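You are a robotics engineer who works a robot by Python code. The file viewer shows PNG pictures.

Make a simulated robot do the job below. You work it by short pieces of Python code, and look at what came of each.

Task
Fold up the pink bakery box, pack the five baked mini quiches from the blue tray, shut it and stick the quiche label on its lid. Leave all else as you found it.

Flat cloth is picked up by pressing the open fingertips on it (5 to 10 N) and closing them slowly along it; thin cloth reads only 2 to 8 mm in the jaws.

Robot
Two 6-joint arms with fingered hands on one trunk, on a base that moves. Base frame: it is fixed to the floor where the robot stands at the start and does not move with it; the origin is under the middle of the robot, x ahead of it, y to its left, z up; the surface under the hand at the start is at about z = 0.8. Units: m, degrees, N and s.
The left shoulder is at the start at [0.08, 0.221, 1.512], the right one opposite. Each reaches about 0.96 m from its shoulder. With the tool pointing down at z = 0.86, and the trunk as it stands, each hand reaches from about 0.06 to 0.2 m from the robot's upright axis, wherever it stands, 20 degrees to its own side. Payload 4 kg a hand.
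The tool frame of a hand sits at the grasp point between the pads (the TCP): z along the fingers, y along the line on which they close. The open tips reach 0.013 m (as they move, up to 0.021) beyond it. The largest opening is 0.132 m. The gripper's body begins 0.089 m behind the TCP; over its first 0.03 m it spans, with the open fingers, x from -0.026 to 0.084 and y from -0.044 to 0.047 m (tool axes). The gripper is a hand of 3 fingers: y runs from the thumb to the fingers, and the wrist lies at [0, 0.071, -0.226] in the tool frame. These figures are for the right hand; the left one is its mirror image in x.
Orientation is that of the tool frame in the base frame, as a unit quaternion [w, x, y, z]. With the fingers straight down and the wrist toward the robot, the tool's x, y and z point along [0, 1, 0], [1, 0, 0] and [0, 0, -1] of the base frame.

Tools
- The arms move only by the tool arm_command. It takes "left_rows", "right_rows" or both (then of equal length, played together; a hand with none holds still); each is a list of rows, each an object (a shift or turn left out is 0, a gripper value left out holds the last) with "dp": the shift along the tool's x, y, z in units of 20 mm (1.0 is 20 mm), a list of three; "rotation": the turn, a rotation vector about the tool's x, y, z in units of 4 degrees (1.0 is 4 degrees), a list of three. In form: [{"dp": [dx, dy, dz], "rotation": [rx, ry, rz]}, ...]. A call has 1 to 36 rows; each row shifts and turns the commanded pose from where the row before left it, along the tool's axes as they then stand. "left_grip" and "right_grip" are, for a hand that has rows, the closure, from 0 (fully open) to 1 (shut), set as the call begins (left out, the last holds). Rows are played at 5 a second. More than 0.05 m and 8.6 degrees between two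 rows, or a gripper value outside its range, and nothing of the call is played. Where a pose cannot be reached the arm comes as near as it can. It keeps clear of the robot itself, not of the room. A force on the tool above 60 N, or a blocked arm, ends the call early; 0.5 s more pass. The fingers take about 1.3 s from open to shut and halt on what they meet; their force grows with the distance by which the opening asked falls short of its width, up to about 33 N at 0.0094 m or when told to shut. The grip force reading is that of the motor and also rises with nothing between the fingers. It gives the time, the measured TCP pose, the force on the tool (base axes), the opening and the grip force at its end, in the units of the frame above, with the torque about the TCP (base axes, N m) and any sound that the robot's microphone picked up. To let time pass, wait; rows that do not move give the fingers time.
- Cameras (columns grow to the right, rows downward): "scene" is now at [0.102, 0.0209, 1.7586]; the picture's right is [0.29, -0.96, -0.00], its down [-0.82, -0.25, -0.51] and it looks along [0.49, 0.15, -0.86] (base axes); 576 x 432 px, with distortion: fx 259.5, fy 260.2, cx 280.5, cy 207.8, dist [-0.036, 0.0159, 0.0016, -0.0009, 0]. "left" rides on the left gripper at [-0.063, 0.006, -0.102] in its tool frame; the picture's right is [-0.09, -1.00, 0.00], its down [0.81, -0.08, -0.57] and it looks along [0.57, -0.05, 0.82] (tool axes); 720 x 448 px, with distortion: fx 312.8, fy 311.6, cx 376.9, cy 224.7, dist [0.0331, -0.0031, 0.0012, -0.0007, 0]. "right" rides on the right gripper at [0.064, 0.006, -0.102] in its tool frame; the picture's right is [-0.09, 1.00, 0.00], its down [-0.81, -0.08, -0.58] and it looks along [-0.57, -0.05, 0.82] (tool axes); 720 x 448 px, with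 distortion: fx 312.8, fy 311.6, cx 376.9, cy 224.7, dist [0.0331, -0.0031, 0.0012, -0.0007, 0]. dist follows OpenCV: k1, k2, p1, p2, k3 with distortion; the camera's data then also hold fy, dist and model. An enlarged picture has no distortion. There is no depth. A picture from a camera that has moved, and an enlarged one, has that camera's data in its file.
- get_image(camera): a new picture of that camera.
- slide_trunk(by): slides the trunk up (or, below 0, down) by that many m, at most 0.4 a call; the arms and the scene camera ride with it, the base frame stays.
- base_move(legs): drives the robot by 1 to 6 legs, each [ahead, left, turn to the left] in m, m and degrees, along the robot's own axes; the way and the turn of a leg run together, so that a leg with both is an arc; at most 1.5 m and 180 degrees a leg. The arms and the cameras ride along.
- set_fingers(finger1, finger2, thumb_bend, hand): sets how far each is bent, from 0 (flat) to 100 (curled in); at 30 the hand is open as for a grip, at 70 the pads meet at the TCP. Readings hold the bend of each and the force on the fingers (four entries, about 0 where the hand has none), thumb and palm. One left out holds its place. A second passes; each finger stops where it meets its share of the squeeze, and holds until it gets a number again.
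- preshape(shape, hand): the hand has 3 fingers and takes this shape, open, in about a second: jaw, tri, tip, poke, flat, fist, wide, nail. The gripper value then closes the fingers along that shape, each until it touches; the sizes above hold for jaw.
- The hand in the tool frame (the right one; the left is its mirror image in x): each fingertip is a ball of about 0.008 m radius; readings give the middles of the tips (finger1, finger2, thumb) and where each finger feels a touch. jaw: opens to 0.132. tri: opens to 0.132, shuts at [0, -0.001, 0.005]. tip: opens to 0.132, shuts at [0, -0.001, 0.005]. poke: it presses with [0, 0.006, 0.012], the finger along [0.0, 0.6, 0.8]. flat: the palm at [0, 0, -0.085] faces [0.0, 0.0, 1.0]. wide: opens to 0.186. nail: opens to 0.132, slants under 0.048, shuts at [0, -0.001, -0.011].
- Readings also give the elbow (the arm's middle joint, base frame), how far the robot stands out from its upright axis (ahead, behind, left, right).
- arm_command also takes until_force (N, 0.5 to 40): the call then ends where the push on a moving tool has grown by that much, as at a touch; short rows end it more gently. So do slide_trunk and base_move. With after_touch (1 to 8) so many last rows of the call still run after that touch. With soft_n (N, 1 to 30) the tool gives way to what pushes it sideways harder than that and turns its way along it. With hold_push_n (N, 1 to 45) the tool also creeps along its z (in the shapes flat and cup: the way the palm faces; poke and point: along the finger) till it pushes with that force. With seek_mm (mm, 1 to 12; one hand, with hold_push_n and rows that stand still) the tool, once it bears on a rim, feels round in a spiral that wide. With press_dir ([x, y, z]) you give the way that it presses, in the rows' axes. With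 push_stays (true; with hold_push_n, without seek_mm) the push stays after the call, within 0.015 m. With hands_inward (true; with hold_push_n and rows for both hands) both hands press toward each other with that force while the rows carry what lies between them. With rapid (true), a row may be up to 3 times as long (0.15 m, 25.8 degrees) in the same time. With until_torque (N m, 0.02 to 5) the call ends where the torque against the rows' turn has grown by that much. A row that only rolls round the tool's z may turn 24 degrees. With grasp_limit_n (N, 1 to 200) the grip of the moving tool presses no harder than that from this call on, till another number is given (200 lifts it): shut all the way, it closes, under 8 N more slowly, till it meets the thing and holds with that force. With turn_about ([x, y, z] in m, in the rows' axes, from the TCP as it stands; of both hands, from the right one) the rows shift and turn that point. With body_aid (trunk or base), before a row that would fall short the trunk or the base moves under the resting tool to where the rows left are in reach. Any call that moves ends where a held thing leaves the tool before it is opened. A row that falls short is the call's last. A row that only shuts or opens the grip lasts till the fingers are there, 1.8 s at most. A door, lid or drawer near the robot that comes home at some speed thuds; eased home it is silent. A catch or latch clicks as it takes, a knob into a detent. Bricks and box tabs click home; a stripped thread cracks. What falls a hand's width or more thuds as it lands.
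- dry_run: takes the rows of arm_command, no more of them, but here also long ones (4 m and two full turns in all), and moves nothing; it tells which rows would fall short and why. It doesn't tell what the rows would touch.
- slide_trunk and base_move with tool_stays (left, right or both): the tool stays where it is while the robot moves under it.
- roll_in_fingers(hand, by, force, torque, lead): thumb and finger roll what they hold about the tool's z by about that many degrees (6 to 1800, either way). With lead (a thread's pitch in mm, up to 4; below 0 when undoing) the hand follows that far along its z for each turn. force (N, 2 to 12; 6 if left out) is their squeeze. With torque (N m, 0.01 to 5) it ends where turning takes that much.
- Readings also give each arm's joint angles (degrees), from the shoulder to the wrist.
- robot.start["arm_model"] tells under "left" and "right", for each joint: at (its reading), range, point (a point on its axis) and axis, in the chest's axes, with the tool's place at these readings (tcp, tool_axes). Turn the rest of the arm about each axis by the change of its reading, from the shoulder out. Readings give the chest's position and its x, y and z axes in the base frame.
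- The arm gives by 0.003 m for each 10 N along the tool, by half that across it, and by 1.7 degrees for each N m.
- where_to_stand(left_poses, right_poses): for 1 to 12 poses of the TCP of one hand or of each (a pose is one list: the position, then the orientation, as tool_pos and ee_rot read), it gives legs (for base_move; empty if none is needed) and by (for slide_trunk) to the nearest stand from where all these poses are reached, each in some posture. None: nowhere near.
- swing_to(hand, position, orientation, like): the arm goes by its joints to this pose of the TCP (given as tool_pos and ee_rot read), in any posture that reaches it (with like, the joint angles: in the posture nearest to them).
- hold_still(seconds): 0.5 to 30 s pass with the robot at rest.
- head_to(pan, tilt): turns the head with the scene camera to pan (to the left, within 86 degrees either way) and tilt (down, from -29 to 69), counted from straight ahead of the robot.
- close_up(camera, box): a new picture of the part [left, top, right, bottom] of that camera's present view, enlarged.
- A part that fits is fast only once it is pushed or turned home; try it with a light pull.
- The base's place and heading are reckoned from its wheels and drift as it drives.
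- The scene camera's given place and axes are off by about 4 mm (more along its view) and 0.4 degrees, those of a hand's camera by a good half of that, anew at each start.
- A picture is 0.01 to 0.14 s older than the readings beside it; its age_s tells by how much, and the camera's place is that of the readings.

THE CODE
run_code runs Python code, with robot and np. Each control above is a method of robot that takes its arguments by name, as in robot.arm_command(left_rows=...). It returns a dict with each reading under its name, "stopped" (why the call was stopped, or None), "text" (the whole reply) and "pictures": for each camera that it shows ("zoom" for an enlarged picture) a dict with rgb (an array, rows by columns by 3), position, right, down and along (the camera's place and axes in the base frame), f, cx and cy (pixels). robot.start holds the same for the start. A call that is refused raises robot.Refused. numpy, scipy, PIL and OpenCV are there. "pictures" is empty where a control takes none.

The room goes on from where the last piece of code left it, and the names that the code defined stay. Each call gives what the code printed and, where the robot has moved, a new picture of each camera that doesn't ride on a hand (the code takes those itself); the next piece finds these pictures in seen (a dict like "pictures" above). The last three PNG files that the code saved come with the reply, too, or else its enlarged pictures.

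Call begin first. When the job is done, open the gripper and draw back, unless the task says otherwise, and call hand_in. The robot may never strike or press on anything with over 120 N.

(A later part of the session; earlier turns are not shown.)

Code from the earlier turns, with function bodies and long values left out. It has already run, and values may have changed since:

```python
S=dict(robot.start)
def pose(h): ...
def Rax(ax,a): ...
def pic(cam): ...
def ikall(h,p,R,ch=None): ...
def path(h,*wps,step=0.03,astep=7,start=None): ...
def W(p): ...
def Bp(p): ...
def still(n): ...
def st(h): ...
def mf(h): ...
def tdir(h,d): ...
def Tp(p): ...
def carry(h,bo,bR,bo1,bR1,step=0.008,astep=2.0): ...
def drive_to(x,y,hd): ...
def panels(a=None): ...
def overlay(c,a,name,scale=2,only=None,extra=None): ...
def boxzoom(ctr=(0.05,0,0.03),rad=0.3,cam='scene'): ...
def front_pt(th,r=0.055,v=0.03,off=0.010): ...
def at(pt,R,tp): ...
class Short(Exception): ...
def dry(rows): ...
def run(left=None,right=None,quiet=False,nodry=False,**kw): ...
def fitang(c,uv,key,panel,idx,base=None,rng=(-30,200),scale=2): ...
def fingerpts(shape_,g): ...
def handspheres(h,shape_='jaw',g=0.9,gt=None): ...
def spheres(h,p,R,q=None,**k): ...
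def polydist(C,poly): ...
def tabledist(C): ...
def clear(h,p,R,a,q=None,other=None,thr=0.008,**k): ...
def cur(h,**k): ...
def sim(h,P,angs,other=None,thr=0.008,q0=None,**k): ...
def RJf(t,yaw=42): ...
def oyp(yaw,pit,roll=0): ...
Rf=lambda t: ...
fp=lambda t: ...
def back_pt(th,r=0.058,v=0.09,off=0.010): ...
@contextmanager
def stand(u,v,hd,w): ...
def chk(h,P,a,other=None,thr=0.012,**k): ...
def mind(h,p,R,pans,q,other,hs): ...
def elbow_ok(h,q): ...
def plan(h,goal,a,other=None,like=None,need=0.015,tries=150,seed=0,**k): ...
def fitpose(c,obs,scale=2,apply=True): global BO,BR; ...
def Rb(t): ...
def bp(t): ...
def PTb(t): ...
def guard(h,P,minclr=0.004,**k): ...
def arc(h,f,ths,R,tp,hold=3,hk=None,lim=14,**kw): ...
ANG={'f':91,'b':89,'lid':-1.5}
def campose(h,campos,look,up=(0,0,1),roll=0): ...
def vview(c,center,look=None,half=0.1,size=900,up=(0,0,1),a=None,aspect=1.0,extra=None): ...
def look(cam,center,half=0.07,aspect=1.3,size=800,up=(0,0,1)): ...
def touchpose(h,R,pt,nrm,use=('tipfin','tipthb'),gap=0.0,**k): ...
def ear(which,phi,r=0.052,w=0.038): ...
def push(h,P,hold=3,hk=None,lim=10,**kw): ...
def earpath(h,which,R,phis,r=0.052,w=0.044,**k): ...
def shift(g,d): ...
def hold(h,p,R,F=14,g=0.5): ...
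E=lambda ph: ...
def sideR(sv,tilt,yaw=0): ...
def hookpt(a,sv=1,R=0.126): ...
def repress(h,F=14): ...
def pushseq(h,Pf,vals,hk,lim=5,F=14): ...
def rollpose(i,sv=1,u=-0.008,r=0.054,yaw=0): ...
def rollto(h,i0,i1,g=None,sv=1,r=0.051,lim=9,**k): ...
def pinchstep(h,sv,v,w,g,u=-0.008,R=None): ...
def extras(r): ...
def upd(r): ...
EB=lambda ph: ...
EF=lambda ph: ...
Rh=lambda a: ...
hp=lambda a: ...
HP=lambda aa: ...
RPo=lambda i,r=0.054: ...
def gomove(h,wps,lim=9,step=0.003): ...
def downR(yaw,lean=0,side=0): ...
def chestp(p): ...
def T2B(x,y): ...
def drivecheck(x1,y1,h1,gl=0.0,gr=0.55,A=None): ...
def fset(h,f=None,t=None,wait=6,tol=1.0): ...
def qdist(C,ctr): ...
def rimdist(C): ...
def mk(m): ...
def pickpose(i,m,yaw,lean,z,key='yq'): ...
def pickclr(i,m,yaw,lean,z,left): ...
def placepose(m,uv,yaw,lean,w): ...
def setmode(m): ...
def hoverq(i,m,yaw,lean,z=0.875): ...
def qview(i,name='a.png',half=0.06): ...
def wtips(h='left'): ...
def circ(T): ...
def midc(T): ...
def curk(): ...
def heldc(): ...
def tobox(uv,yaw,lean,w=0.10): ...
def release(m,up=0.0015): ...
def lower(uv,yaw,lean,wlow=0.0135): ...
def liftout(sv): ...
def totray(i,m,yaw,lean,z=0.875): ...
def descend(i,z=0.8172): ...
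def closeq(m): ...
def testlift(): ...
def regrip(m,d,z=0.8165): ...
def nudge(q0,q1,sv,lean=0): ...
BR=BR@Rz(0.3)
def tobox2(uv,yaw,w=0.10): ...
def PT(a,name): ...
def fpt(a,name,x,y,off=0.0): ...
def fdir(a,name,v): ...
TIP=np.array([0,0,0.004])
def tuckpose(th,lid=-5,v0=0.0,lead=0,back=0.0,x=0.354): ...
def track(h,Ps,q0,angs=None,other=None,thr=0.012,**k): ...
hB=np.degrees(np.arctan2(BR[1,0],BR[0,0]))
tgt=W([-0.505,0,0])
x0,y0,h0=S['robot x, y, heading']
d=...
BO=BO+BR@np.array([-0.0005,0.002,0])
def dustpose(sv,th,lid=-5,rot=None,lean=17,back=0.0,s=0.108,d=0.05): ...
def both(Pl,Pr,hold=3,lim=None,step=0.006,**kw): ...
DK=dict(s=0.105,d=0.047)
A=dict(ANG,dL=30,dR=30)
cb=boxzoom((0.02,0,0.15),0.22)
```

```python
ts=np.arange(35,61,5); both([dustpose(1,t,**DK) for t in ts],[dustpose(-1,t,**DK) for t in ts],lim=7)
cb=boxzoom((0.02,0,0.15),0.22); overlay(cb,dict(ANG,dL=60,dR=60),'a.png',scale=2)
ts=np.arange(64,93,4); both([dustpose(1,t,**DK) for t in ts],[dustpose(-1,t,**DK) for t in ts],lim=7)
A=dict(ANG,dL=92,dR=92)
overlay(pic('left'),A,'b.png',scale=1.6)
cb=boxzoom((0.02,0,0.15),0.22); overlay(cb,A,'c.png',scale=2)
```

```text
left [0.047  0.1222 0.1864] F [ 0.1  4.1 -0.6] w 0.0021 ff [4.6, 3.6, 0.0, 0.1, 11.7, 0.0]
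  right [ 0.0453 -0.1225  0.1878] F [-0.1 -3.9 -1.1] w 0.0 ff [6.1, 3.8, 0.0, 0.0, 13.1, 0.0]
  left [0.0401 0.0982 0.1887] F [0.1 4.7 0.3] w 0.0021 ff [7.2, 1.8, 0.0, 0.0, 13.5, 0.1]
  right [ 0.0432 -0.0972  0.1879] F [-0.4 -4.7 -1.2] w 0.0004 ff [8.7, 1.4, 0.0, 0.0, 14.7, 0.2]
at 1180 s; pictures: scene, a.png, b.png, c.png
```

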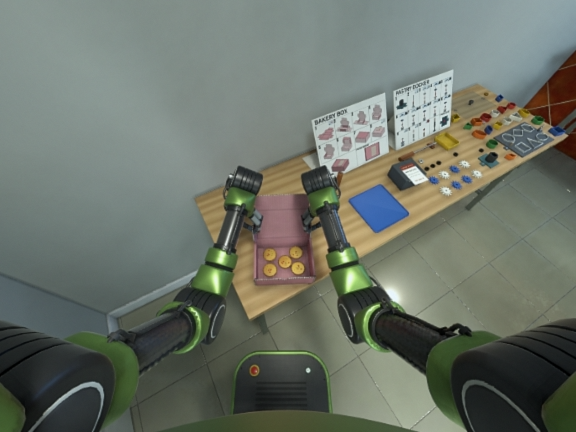

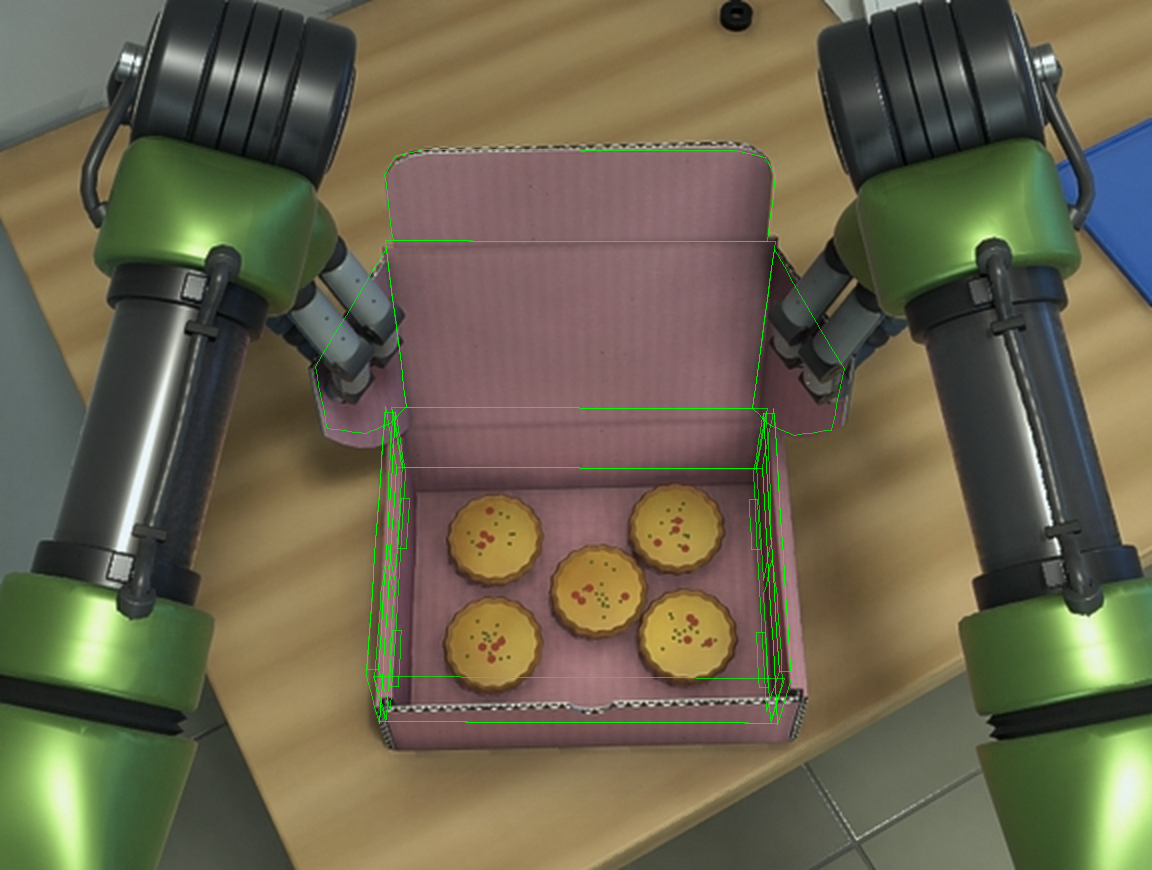

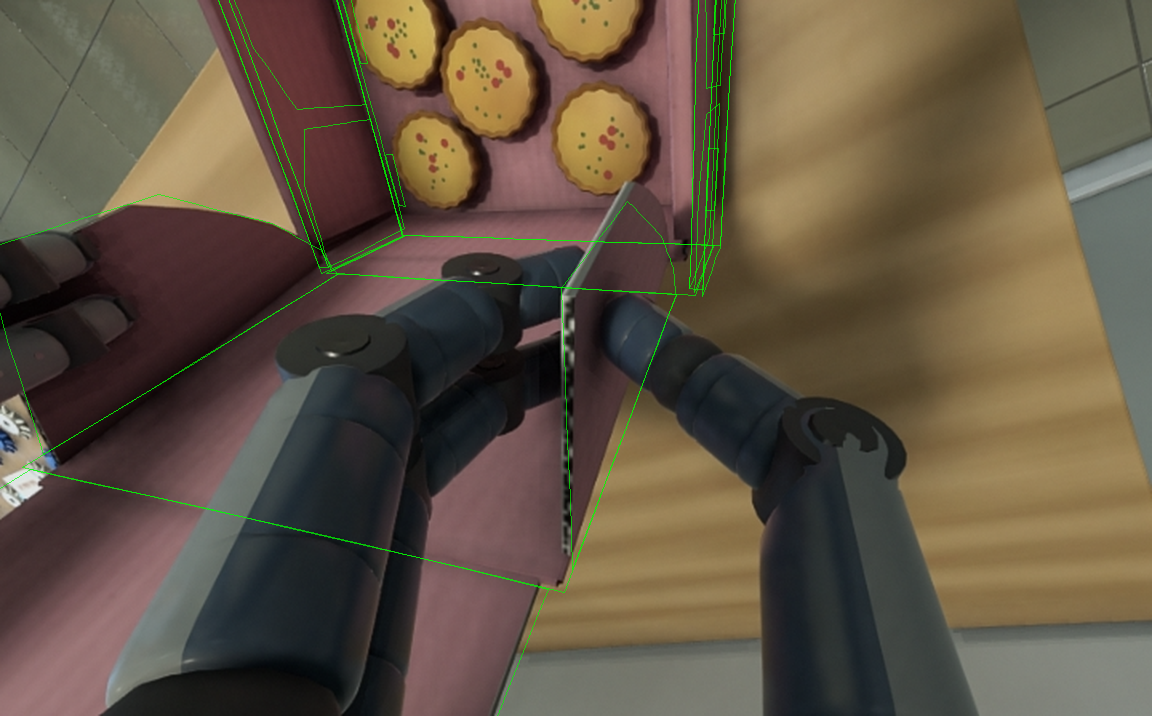

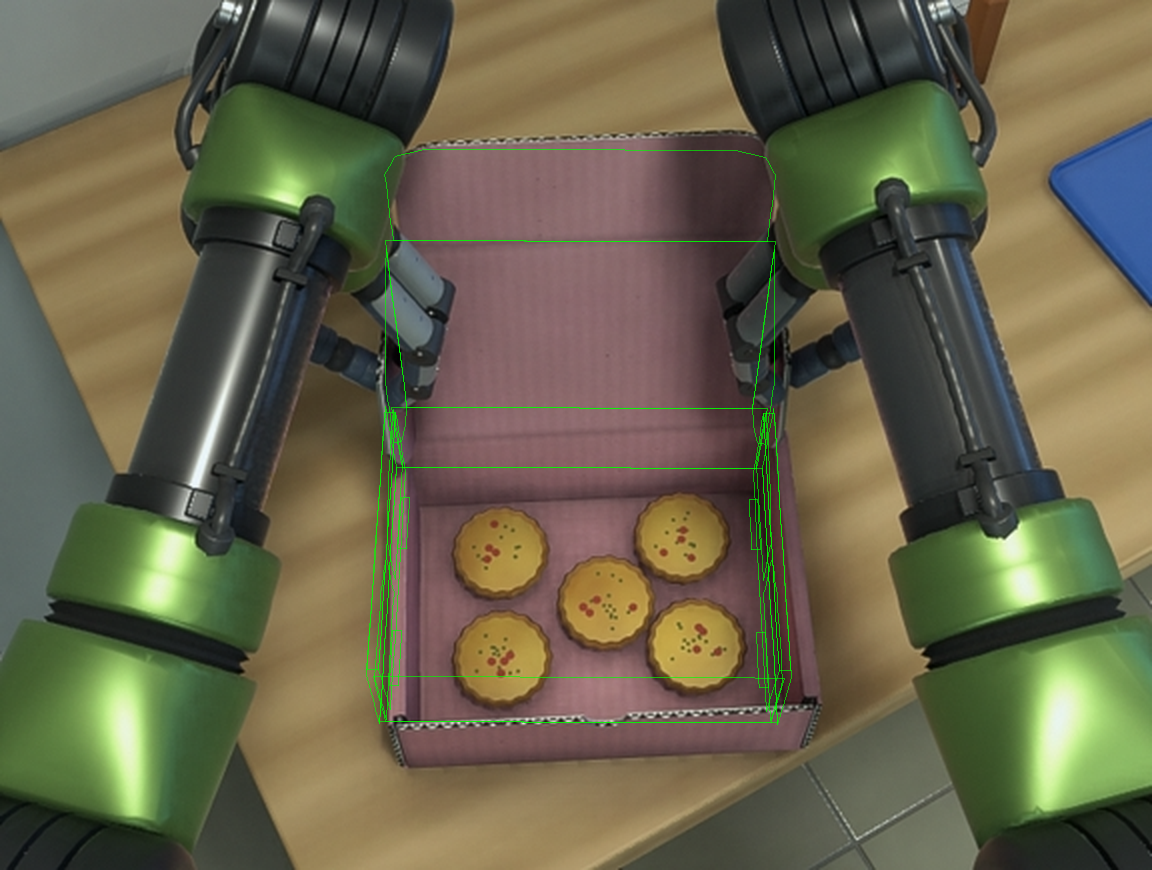

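```python
pl,Rl=pose('left'); pr,Rr=pose('right'); d=BR@np.array([0.025,0.004,0])
both([(pl+d,Rl)],[(pr+d,Rr)],lim=5,step=0.004)
cb=boxzoom((0.02,0,0.15),0.22); overlay(cb,A,'a.png',scale=2)
both([(pl+2*d,Rl)],[(pr+2*d,Rr)],lim=5,step=0.004)
cb=boxzoom((0.02,0,0.15),0.22); overlay(cb,A,'c.png',scale=2)
```

```text
left [0.0648 0.1015 0.1883] F [-1.1  4.   1. ] w 0.0025 ff [7.8, 1.3, 0.1, 0.1, 13.1, 0.0]
  right [ 0.0677 -0.0937  0.1877] F [ 0.2 -4.9  0.6] w 0.0005 ff [10.0, 1.4, 0.1, 0.1, 16.0, 0.0]
  left [0.0908 0.1064 0.1906] F [-0.   3.2 -1.5] w 0.0025 ff [7.6, 1.2, 0.1, 0.1, 12.3, 0.0]
  right [ 0.0935 -0.0891  0.189 ] F [-0.2 -4.  -0.1] w 0.0005 ff [9.0, 1.8, 0.0, 0.1, 14.9, 0.1]
at 1185 s; pictures: scene, a.png, c.png
```

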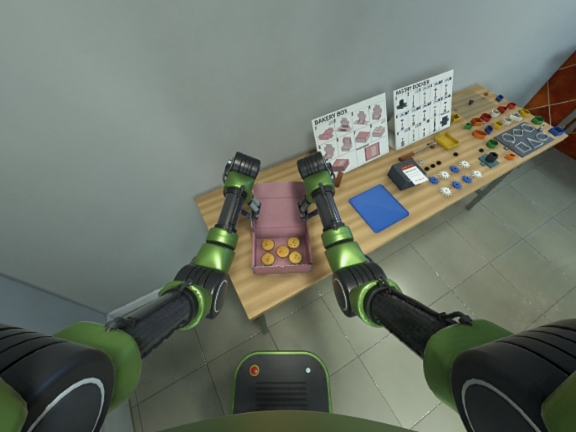

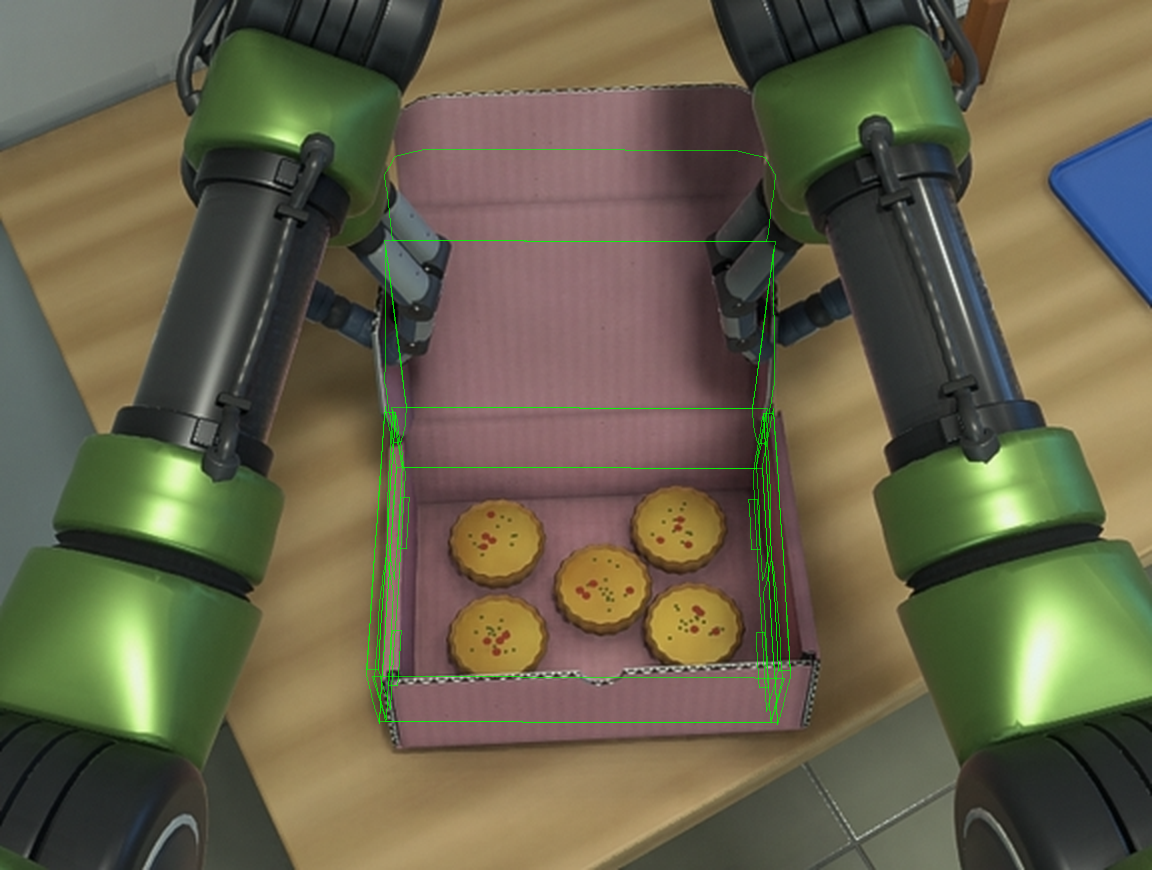

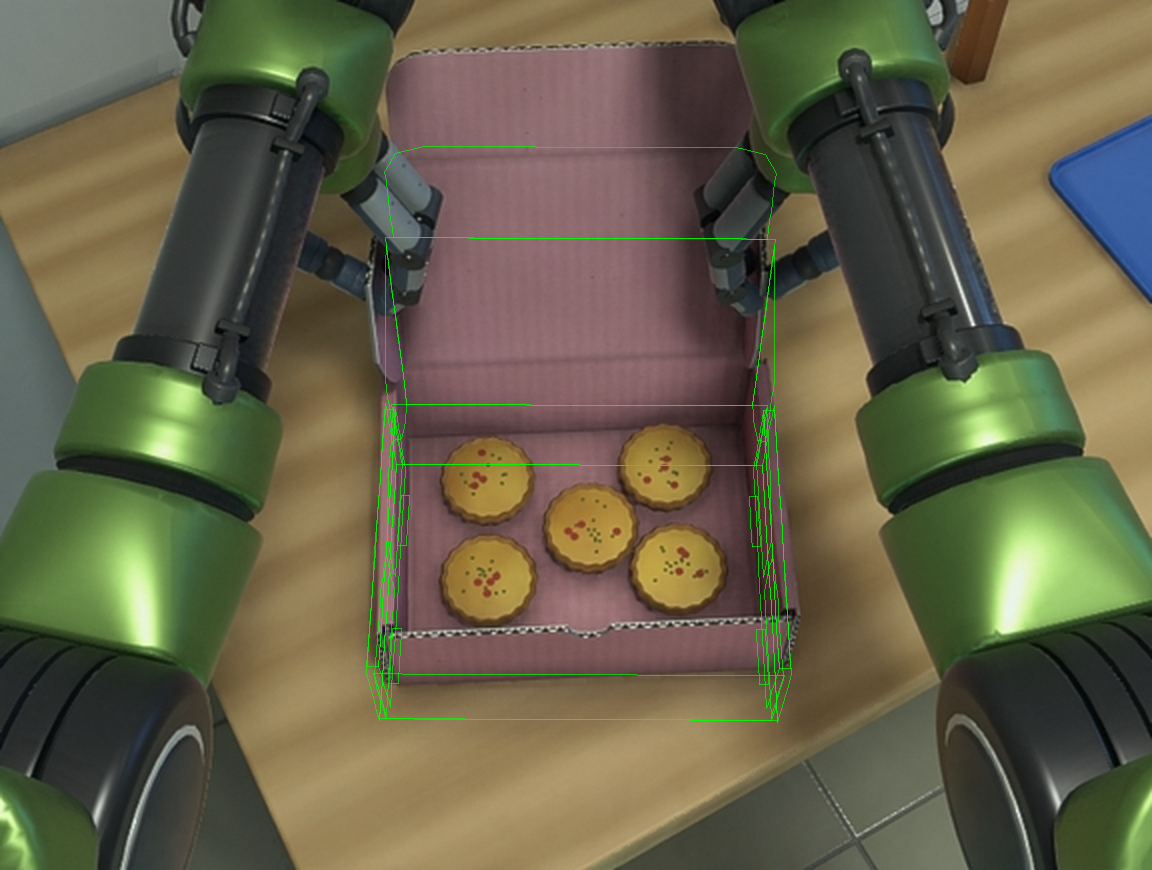

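```python
fitpose(cb,[((384,632),(-0.078,0.1095,0.074)),((798,617),(-0.078,-0.1095,0.074)),((394,684),(-0.078,0.109,0.0)),((789,668),(-0.078,-0.109,0.0)),((408,438),(0.0757,0.1013,0.0025)),((744,427),(0.0757,-0.1013,0.0025))],scale=2)
print(fitang(cb,(430,53),'lid','tuck',4,dict(ANG,dL=90,dR=90),rng=(-50,30)),fitang(cb,(710,43),'lid','tuck',5,dict(ANG,dL=90,dR=90),rng=(-50,30)))
ld=fitang(cb,(430,53),'lid','tuck',4,dict(ANG,dL=90,dR=90),rng=(-50,30))[1]
overlay(cb,dict(ANG,lid=ld,dL=90,dR=90),'a.png',scale=2)
overlay(pic('left'),dict(ANG,lid=ld,dL=90,dR=90),'b.png',scale=1.6); overlay(pic('right'),dict(ANG,lid=ld,dL=90,dR=90),'c.png',scale=1.6)
```

```text
shift [ 0.0254 -0.0028  2.7568] resid [-3.   4.3  2.7  1.6 -0.   1.2 -3.   0.4  1.6 -3.6  2.  -5.9]
(np.float64(2.8504195553199256), np.float64(-16.0)) (np.float64(5.344400147712829), np.float64(-16.5))
at 1185 s; pictures: a.png, b.png, c.png
```

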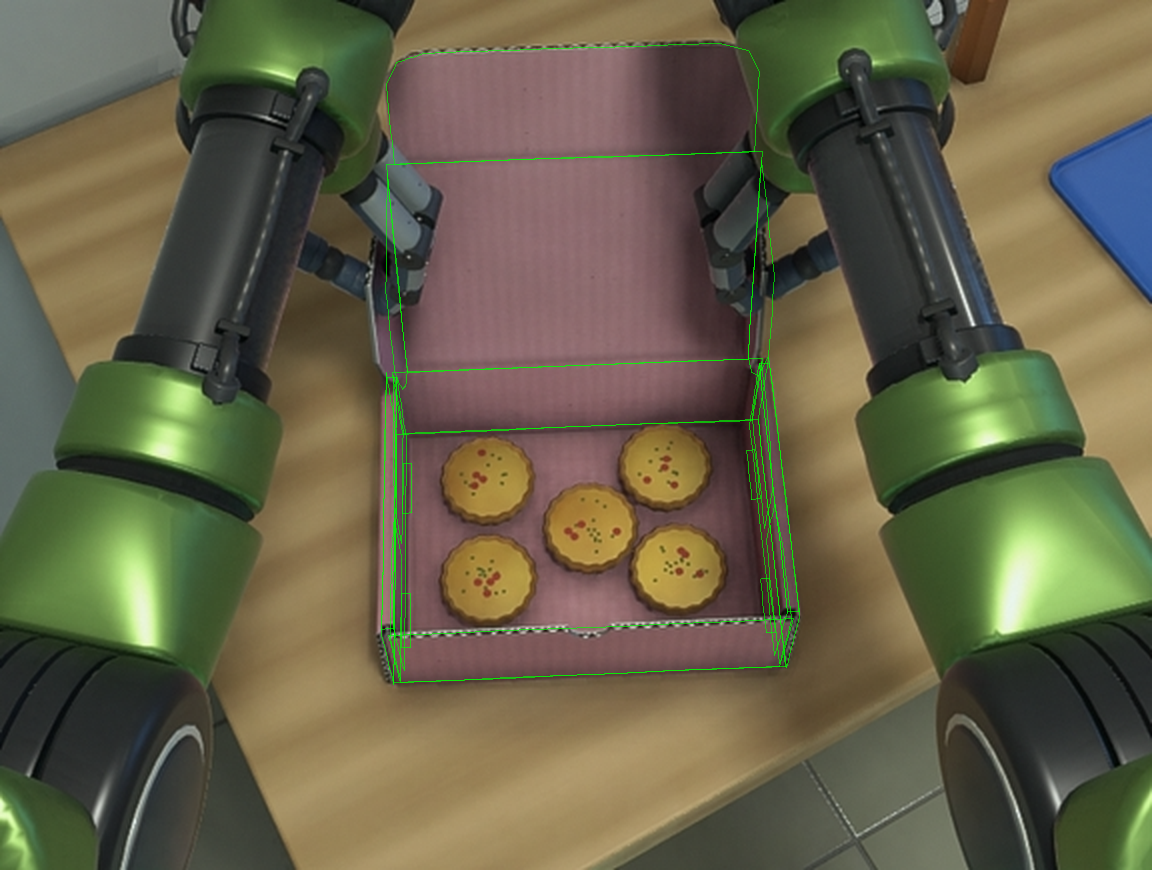

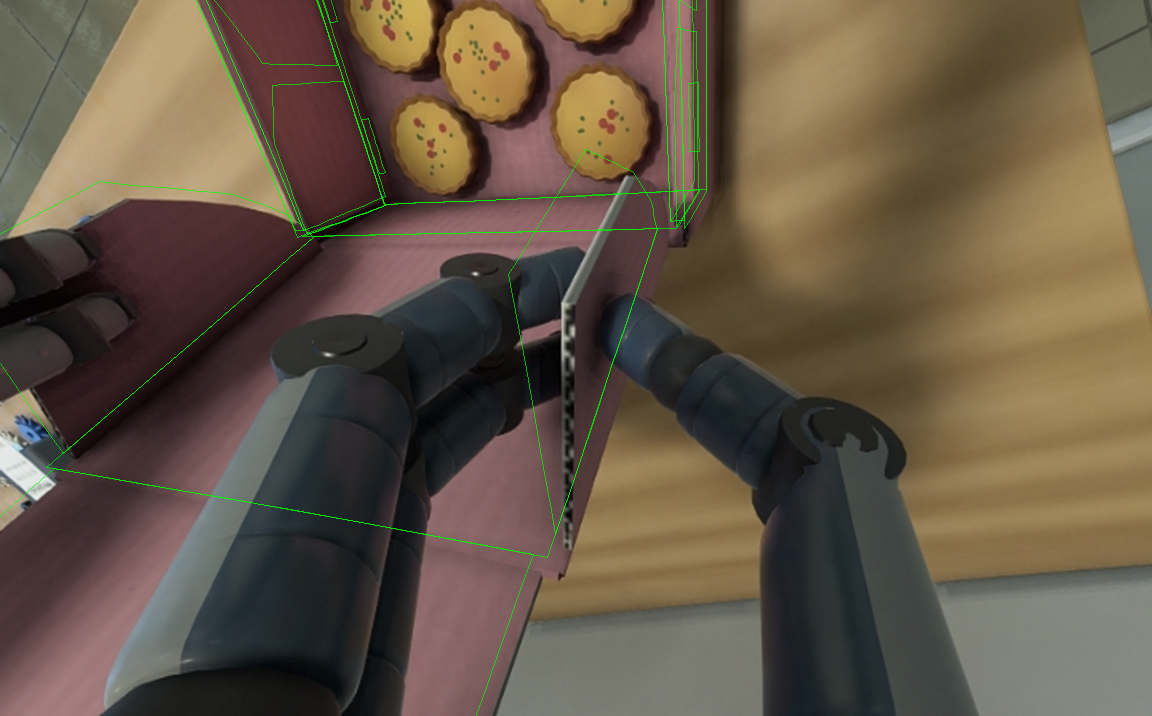

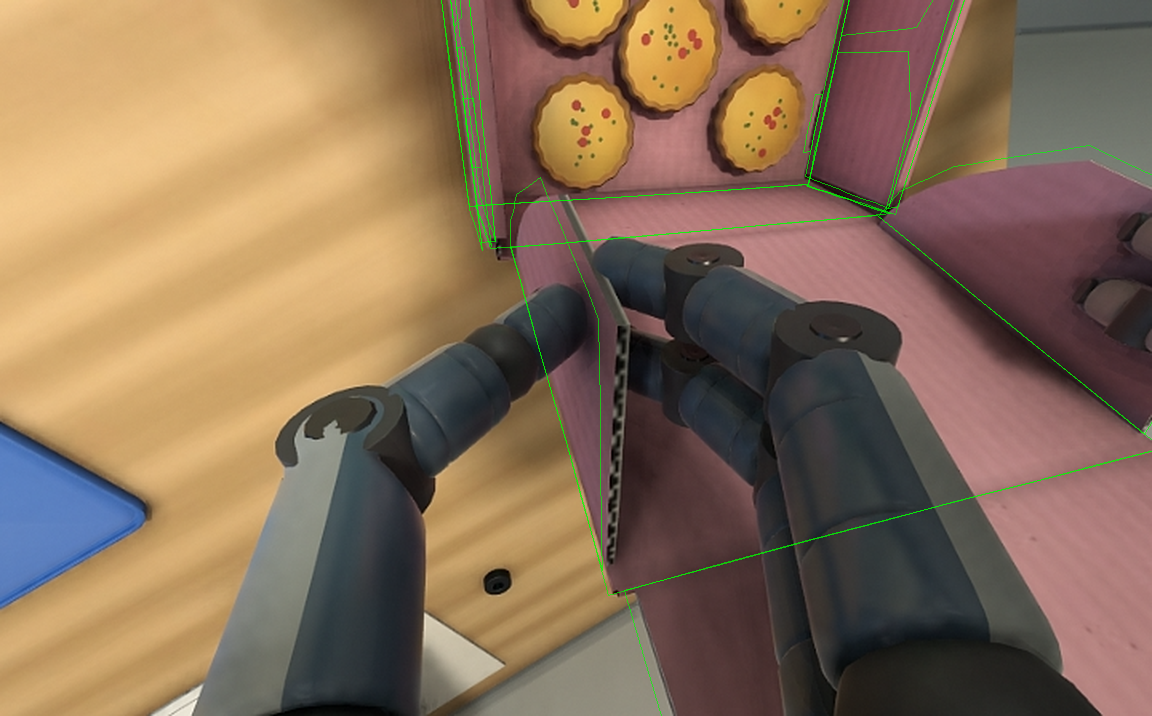

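```python
ANG['lid']=-17
r=upd(robot.arm_command(left_rows=still(3),right_rows=still(3),left_grip=0.88,right_grip=0.88))
r=upd(robot.arm_command(left_rows=still(3),right_rows=still(3),left_grip=0.74,right_grip=0.74))
DK2=dict(s=0.112,d=0.043,lid=-17)
both([dustpose(1,t,**DK2) for t in(75,65,52)],[dustpose(-1,t,**DK2) for t in(80,70,57)],lim=5,step=0.004)
overlay(pic('left'),dict(ANG,dL=50,dR=55),'a.png',scale=1.6); overlay(pic('right'),dict(ANG,dL=50,dR=55),'b.png',scale=1.6)
cb=boxzoom((0.02,0,0.15),0.22); overlay(cb,dict(ANG,dL=50,dR=55),'c.png',scale=2)
```

```text
left [0.0819 0.1241 0.1945] F [-0.  -0.5 -0.1] w 0.0344 ff [0.1, 0.0, 0.0, 0.0, 0.0, 0.0]
  right [ 0.0765 -0.1202  0.1951] F [0.  0.3 0.1] w 0.0344 ff [0.2, 0.0, 0.0, 0.0, 0.0, 0.1]
at 1192 s; pictures: scene, a.png, b.png, c.png
```

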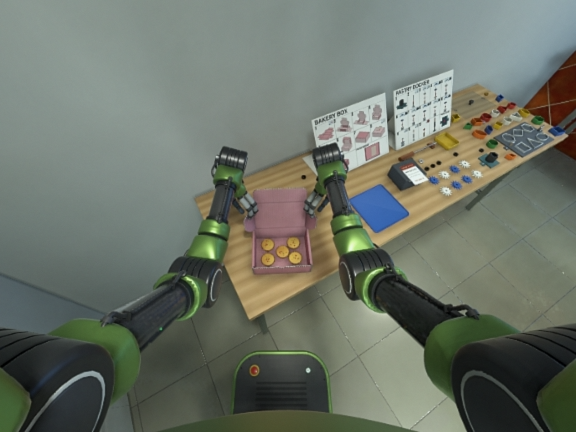

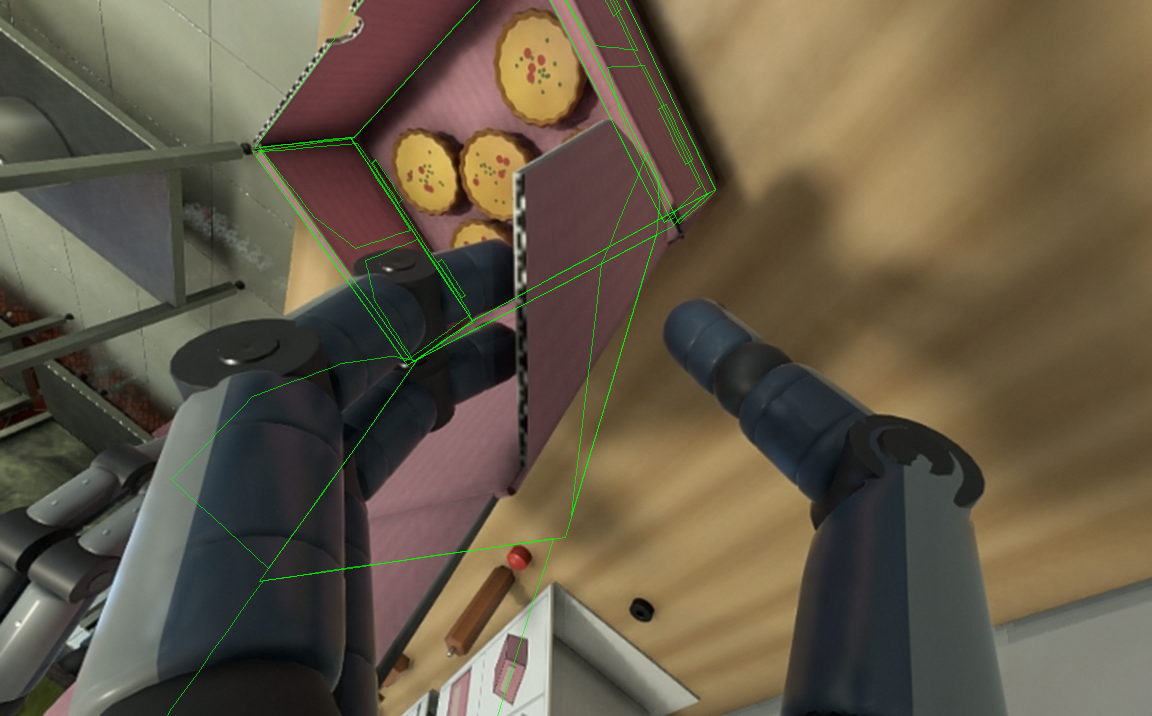

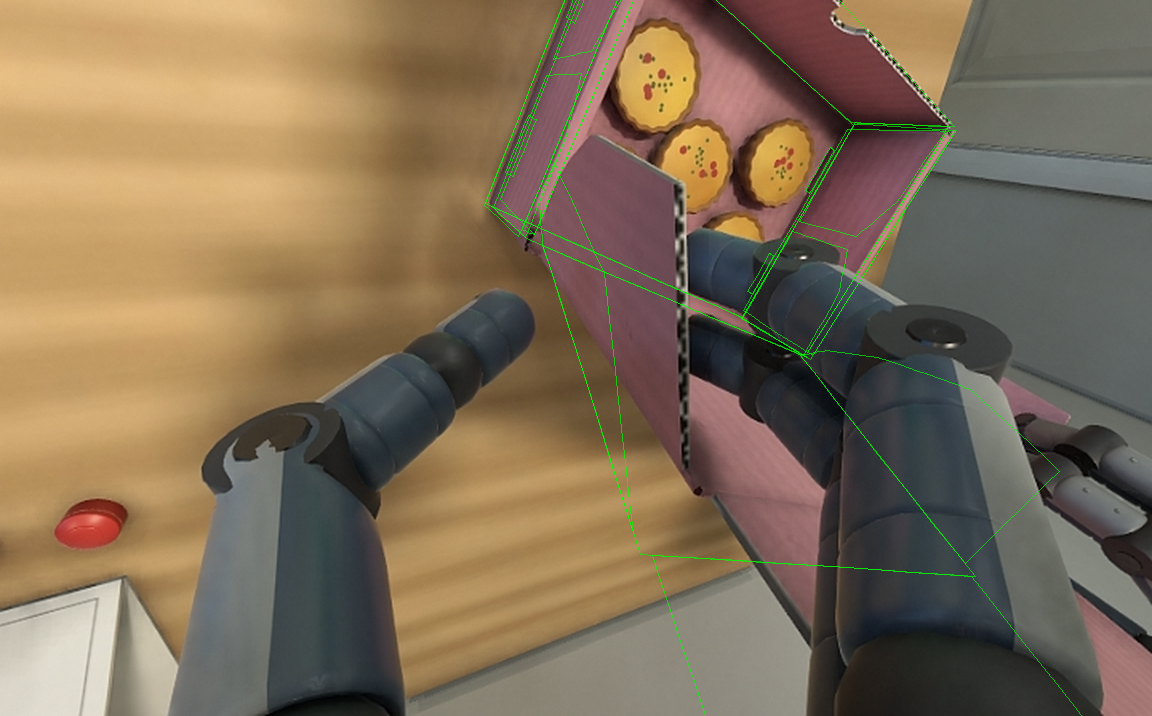

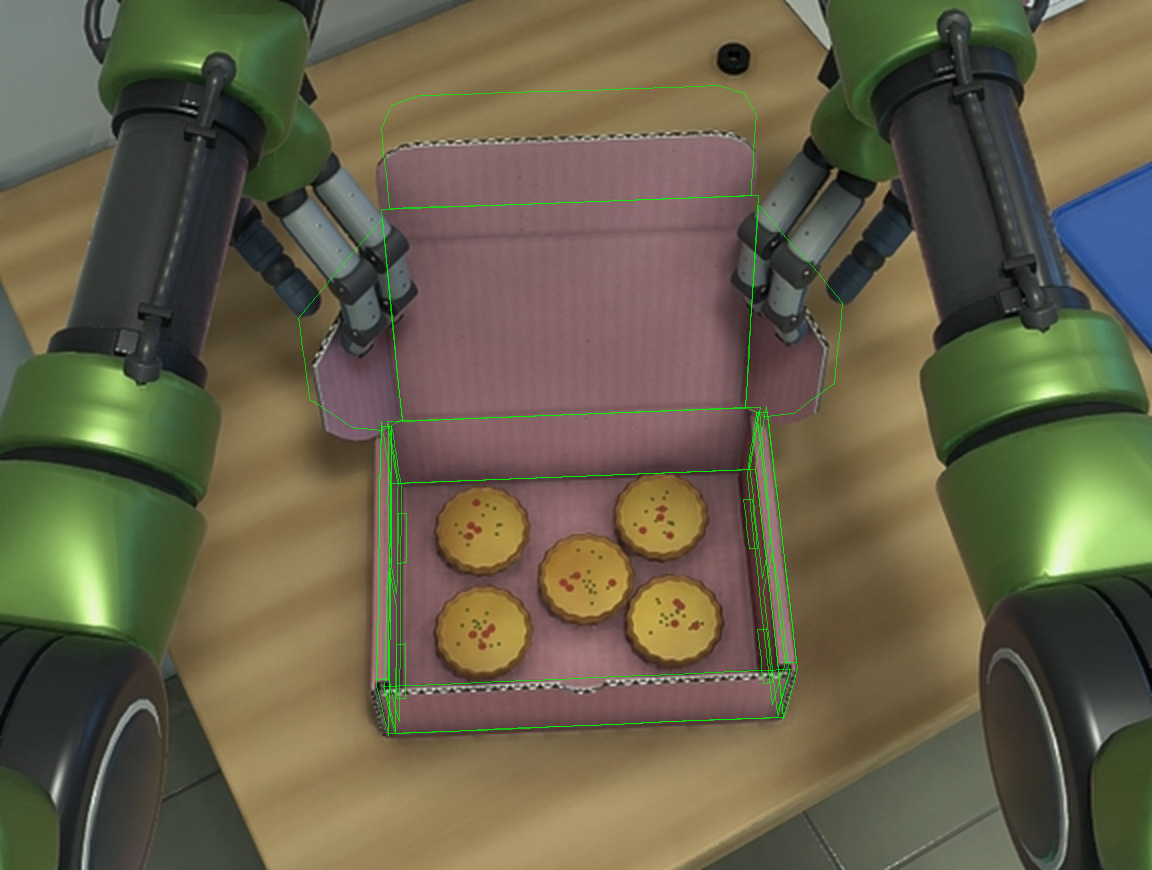

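```python
pl,Rl=pose('left'); pr,Rr=pose('right'); d=BR@np.array([-0.018,0,0.002])
both([(pl+d+BR@np.array([0,-0.002,0]),Rl),(pl+d-0.05*Rl[:,2],Rl),(pl+d-0.05*Rl[:,2]+BR@np.array([-0.02,0.06,0.01]),Rl)],[(pr+d+BR@np.array([0,0.002,0]),Rr),(pr+d-0.05*Rr[:,2],Rr),(pr+d-0.05*Rr[:,2]+BR@np.array([-0.02,-0.06,0.01]),Rr)],lim=5,step=0.005)
cb=boxzoom((0.02,0,0.15),0.2); overlay(cb,dict(ANG,lid=-7,dL=60,dR=65),'c.png',scale=2)
overlay(pic('left'),dict(ANG,lid=-7,dL=60,dR=65),'a.png',scale=1.6); overlay(pic('right'),dict(ANG,lid=-7,dL=60,dR=65),'b.png',scale=1.6)
```

```text
left [0.0582 0.198  0.2515] F [0.1 0.2 0.1] w 0.0344 ff [0.0, 0.0, 0.1, 0.1, 0.0, 0.0]
  right [ 0.0528 -0.1941  0.2525] F [-0.  -0.2  0.2] w 0.0344 ff [0.0, 0.1, 0.1, 0.1, 0.0, 0.1]
at 1198 s; pictures: scene, c.png, a.png, b.png
```

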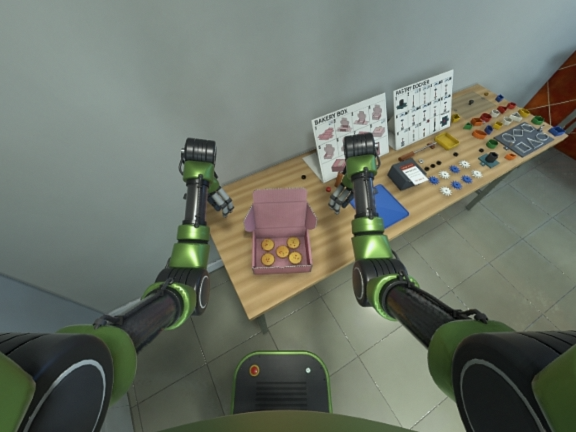

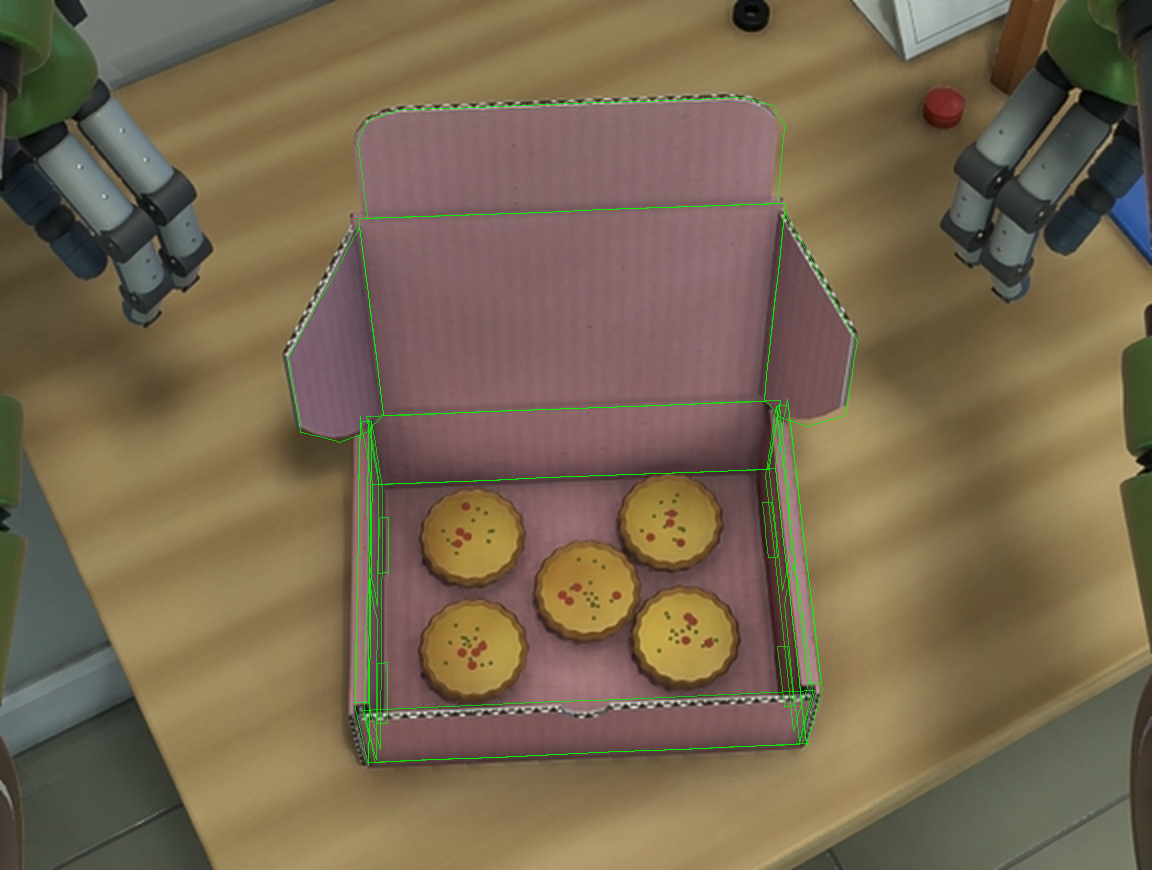

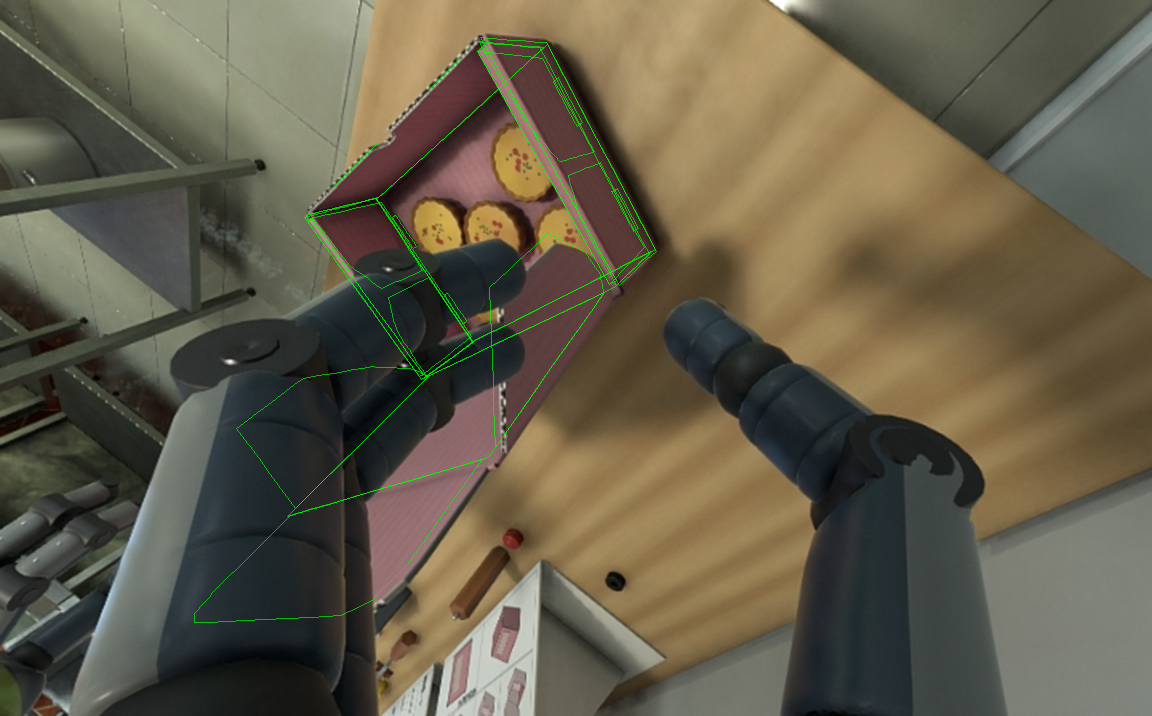

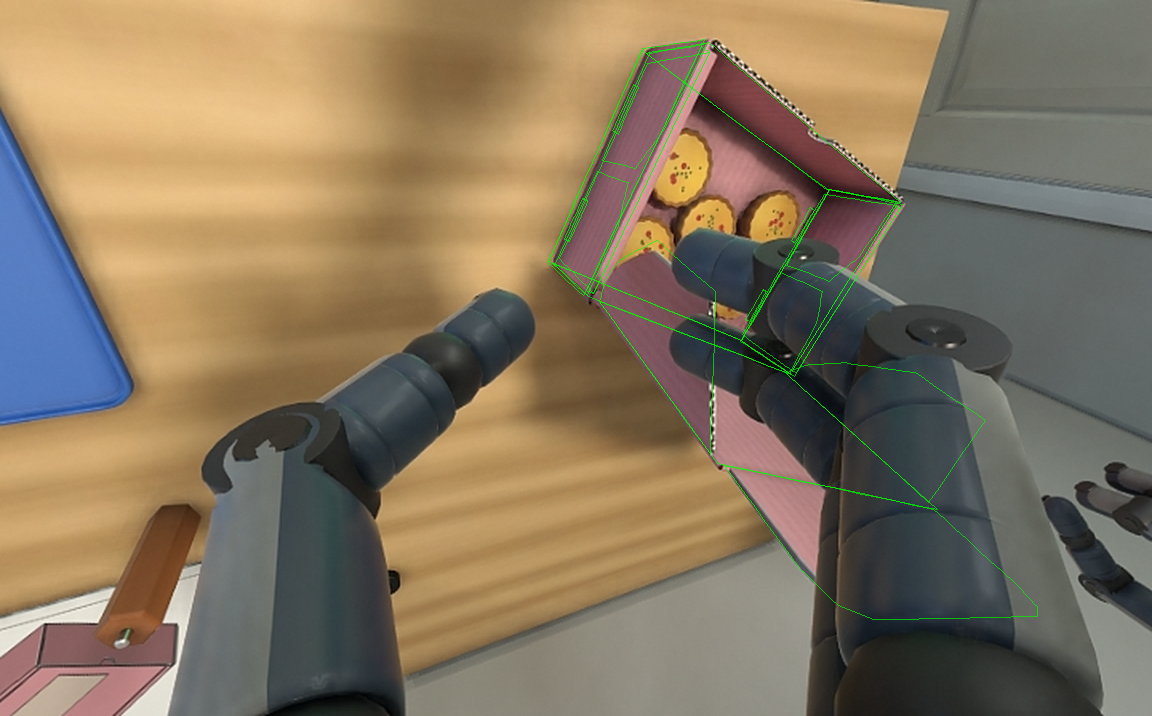

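```python
ANG.update(lid=-7,dL=60,dR=65); BO=BO+BR@np.array([0,0.001,0])
print(Bp(S['chest position']))
pr,Rr=pose('right'); run(right=path('right',(pr+BR@np.array([-0.08,-0.06,0.0]),Rr)),quiet=True); st('right')
lead=lambda t:6-0.14*t
ths=np.arange(0,106,15)
Ps=[tuckpose(t,lid=-7,lead=lead(t)) for t in ths]
q=[s for s in ikall('left',*Ps[0]) if s[5]<0][0]
track('left',Ps,q,[dict(ANG,tuck=t) for t in ths],[cur('right',g=0.74)]*len(ths),g=0.97)
P=plan('left',tuckpose(0,lid=-7,lead=6,back=0.035),ANG,cur('right',g=0.74),like=q,need=0.02,g=0.74); run(left=P+[P[-1]],quiet=True); st('left')
overlay(pic('left'),ANG,'a.png',scale=1.6); overlay(pic('right'),ANG,'b.png',scale=1.6)
```

```text
[-0.5272  0.0271  0.72  ]
right B [-0.0248 -0.256   0.2524] z [-0.2885  0.2908 -0.9122] y [-0.5137  0.757   0.4038] F [-0.5725  0.1107 -0.1   ] w 0.0344 J [6.0, 16.6, 0.0, 99.6, -14.8, -106.7, -140.2] ff [0.0, 0.1, 0.1, 0.0, 0.0, 0.1]
   l 0 [0.1042 0.     0.2803] [ -24   29   84  -17  -78 -155]  tipthb/tuck:-2 tipfin/tuck:-1 thb2/tuck:1 fin2/tuck:3
   l 1 [ 0.0893 -0.      0.2802] [ -28   19   96  -25  -69 -151]  tipthb/tuck:-2 tipfin/tuck:-1 thb2/tuck:1 fin2/tuck:3
   l 2 [0.0748 0.     0.2763] [ -31   11  102  -36  -58 -143]  tipthb/tuck:-2 tipfin/tuck:-1 thb2/tuck:1 fin2/tuck:3
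   l 3 [ 0.0618 -0.      0.2687] [ -35    3  103  -54  -47 -127]  tipthb/tuck:-2 tipfin/tuck:-1 thb2/tuck:2 fin2/tuck:3
   l 4 [ 0.0512 -0.      0.2582] [ -39   -2   99  -82  -42 -101]  tipthb/tuck:-2 tipfin/tuck:-1 thb2/tuck:2 fin2/tuck:3
   l 5 [ 0.0436 -0.      0.2452] [ -41   -4   90 -112  -46  -72]  tipthb/tuck:-2 tipfin/tuck:-1 thb2/tuck:2 fin2/tuck:2
   l 6 [0.0397 0.     0.2307] [ -42   -1   76 -133  -60  -52]  tipthb/tuck:-2 tipfin/tuck:-1 thb2/tuck:2 fin2/tuck:2
   l 7 [0.0396 0.     0.2158] [ -41    6   55 -147  -79  -38]  tipthb/tuck:-2 tipfin/tuck:-1 fin2/tuck:2 thb2/tuck:2
plan left try 10 rows 13 q1 [ -24.   30.   87.  -16.  -83. -156.] end clearance 0.022
left B [0.1063 0.0002 0.3163] z [-0.0237  0.0045 -0.9997] y [-0.9997  0.0059  0.0238] F [ 0.086  -0.8201 -1.1   ] w 0.0344 J [-24.4, 29.9, 0.0, 88.9, -16.6, -83.4, -156.8] ff [0.1, 0.0, 0.0, 0.0, 0.1, 0.1]
at 1203 s; pictures: scene, a.png, b.png
```

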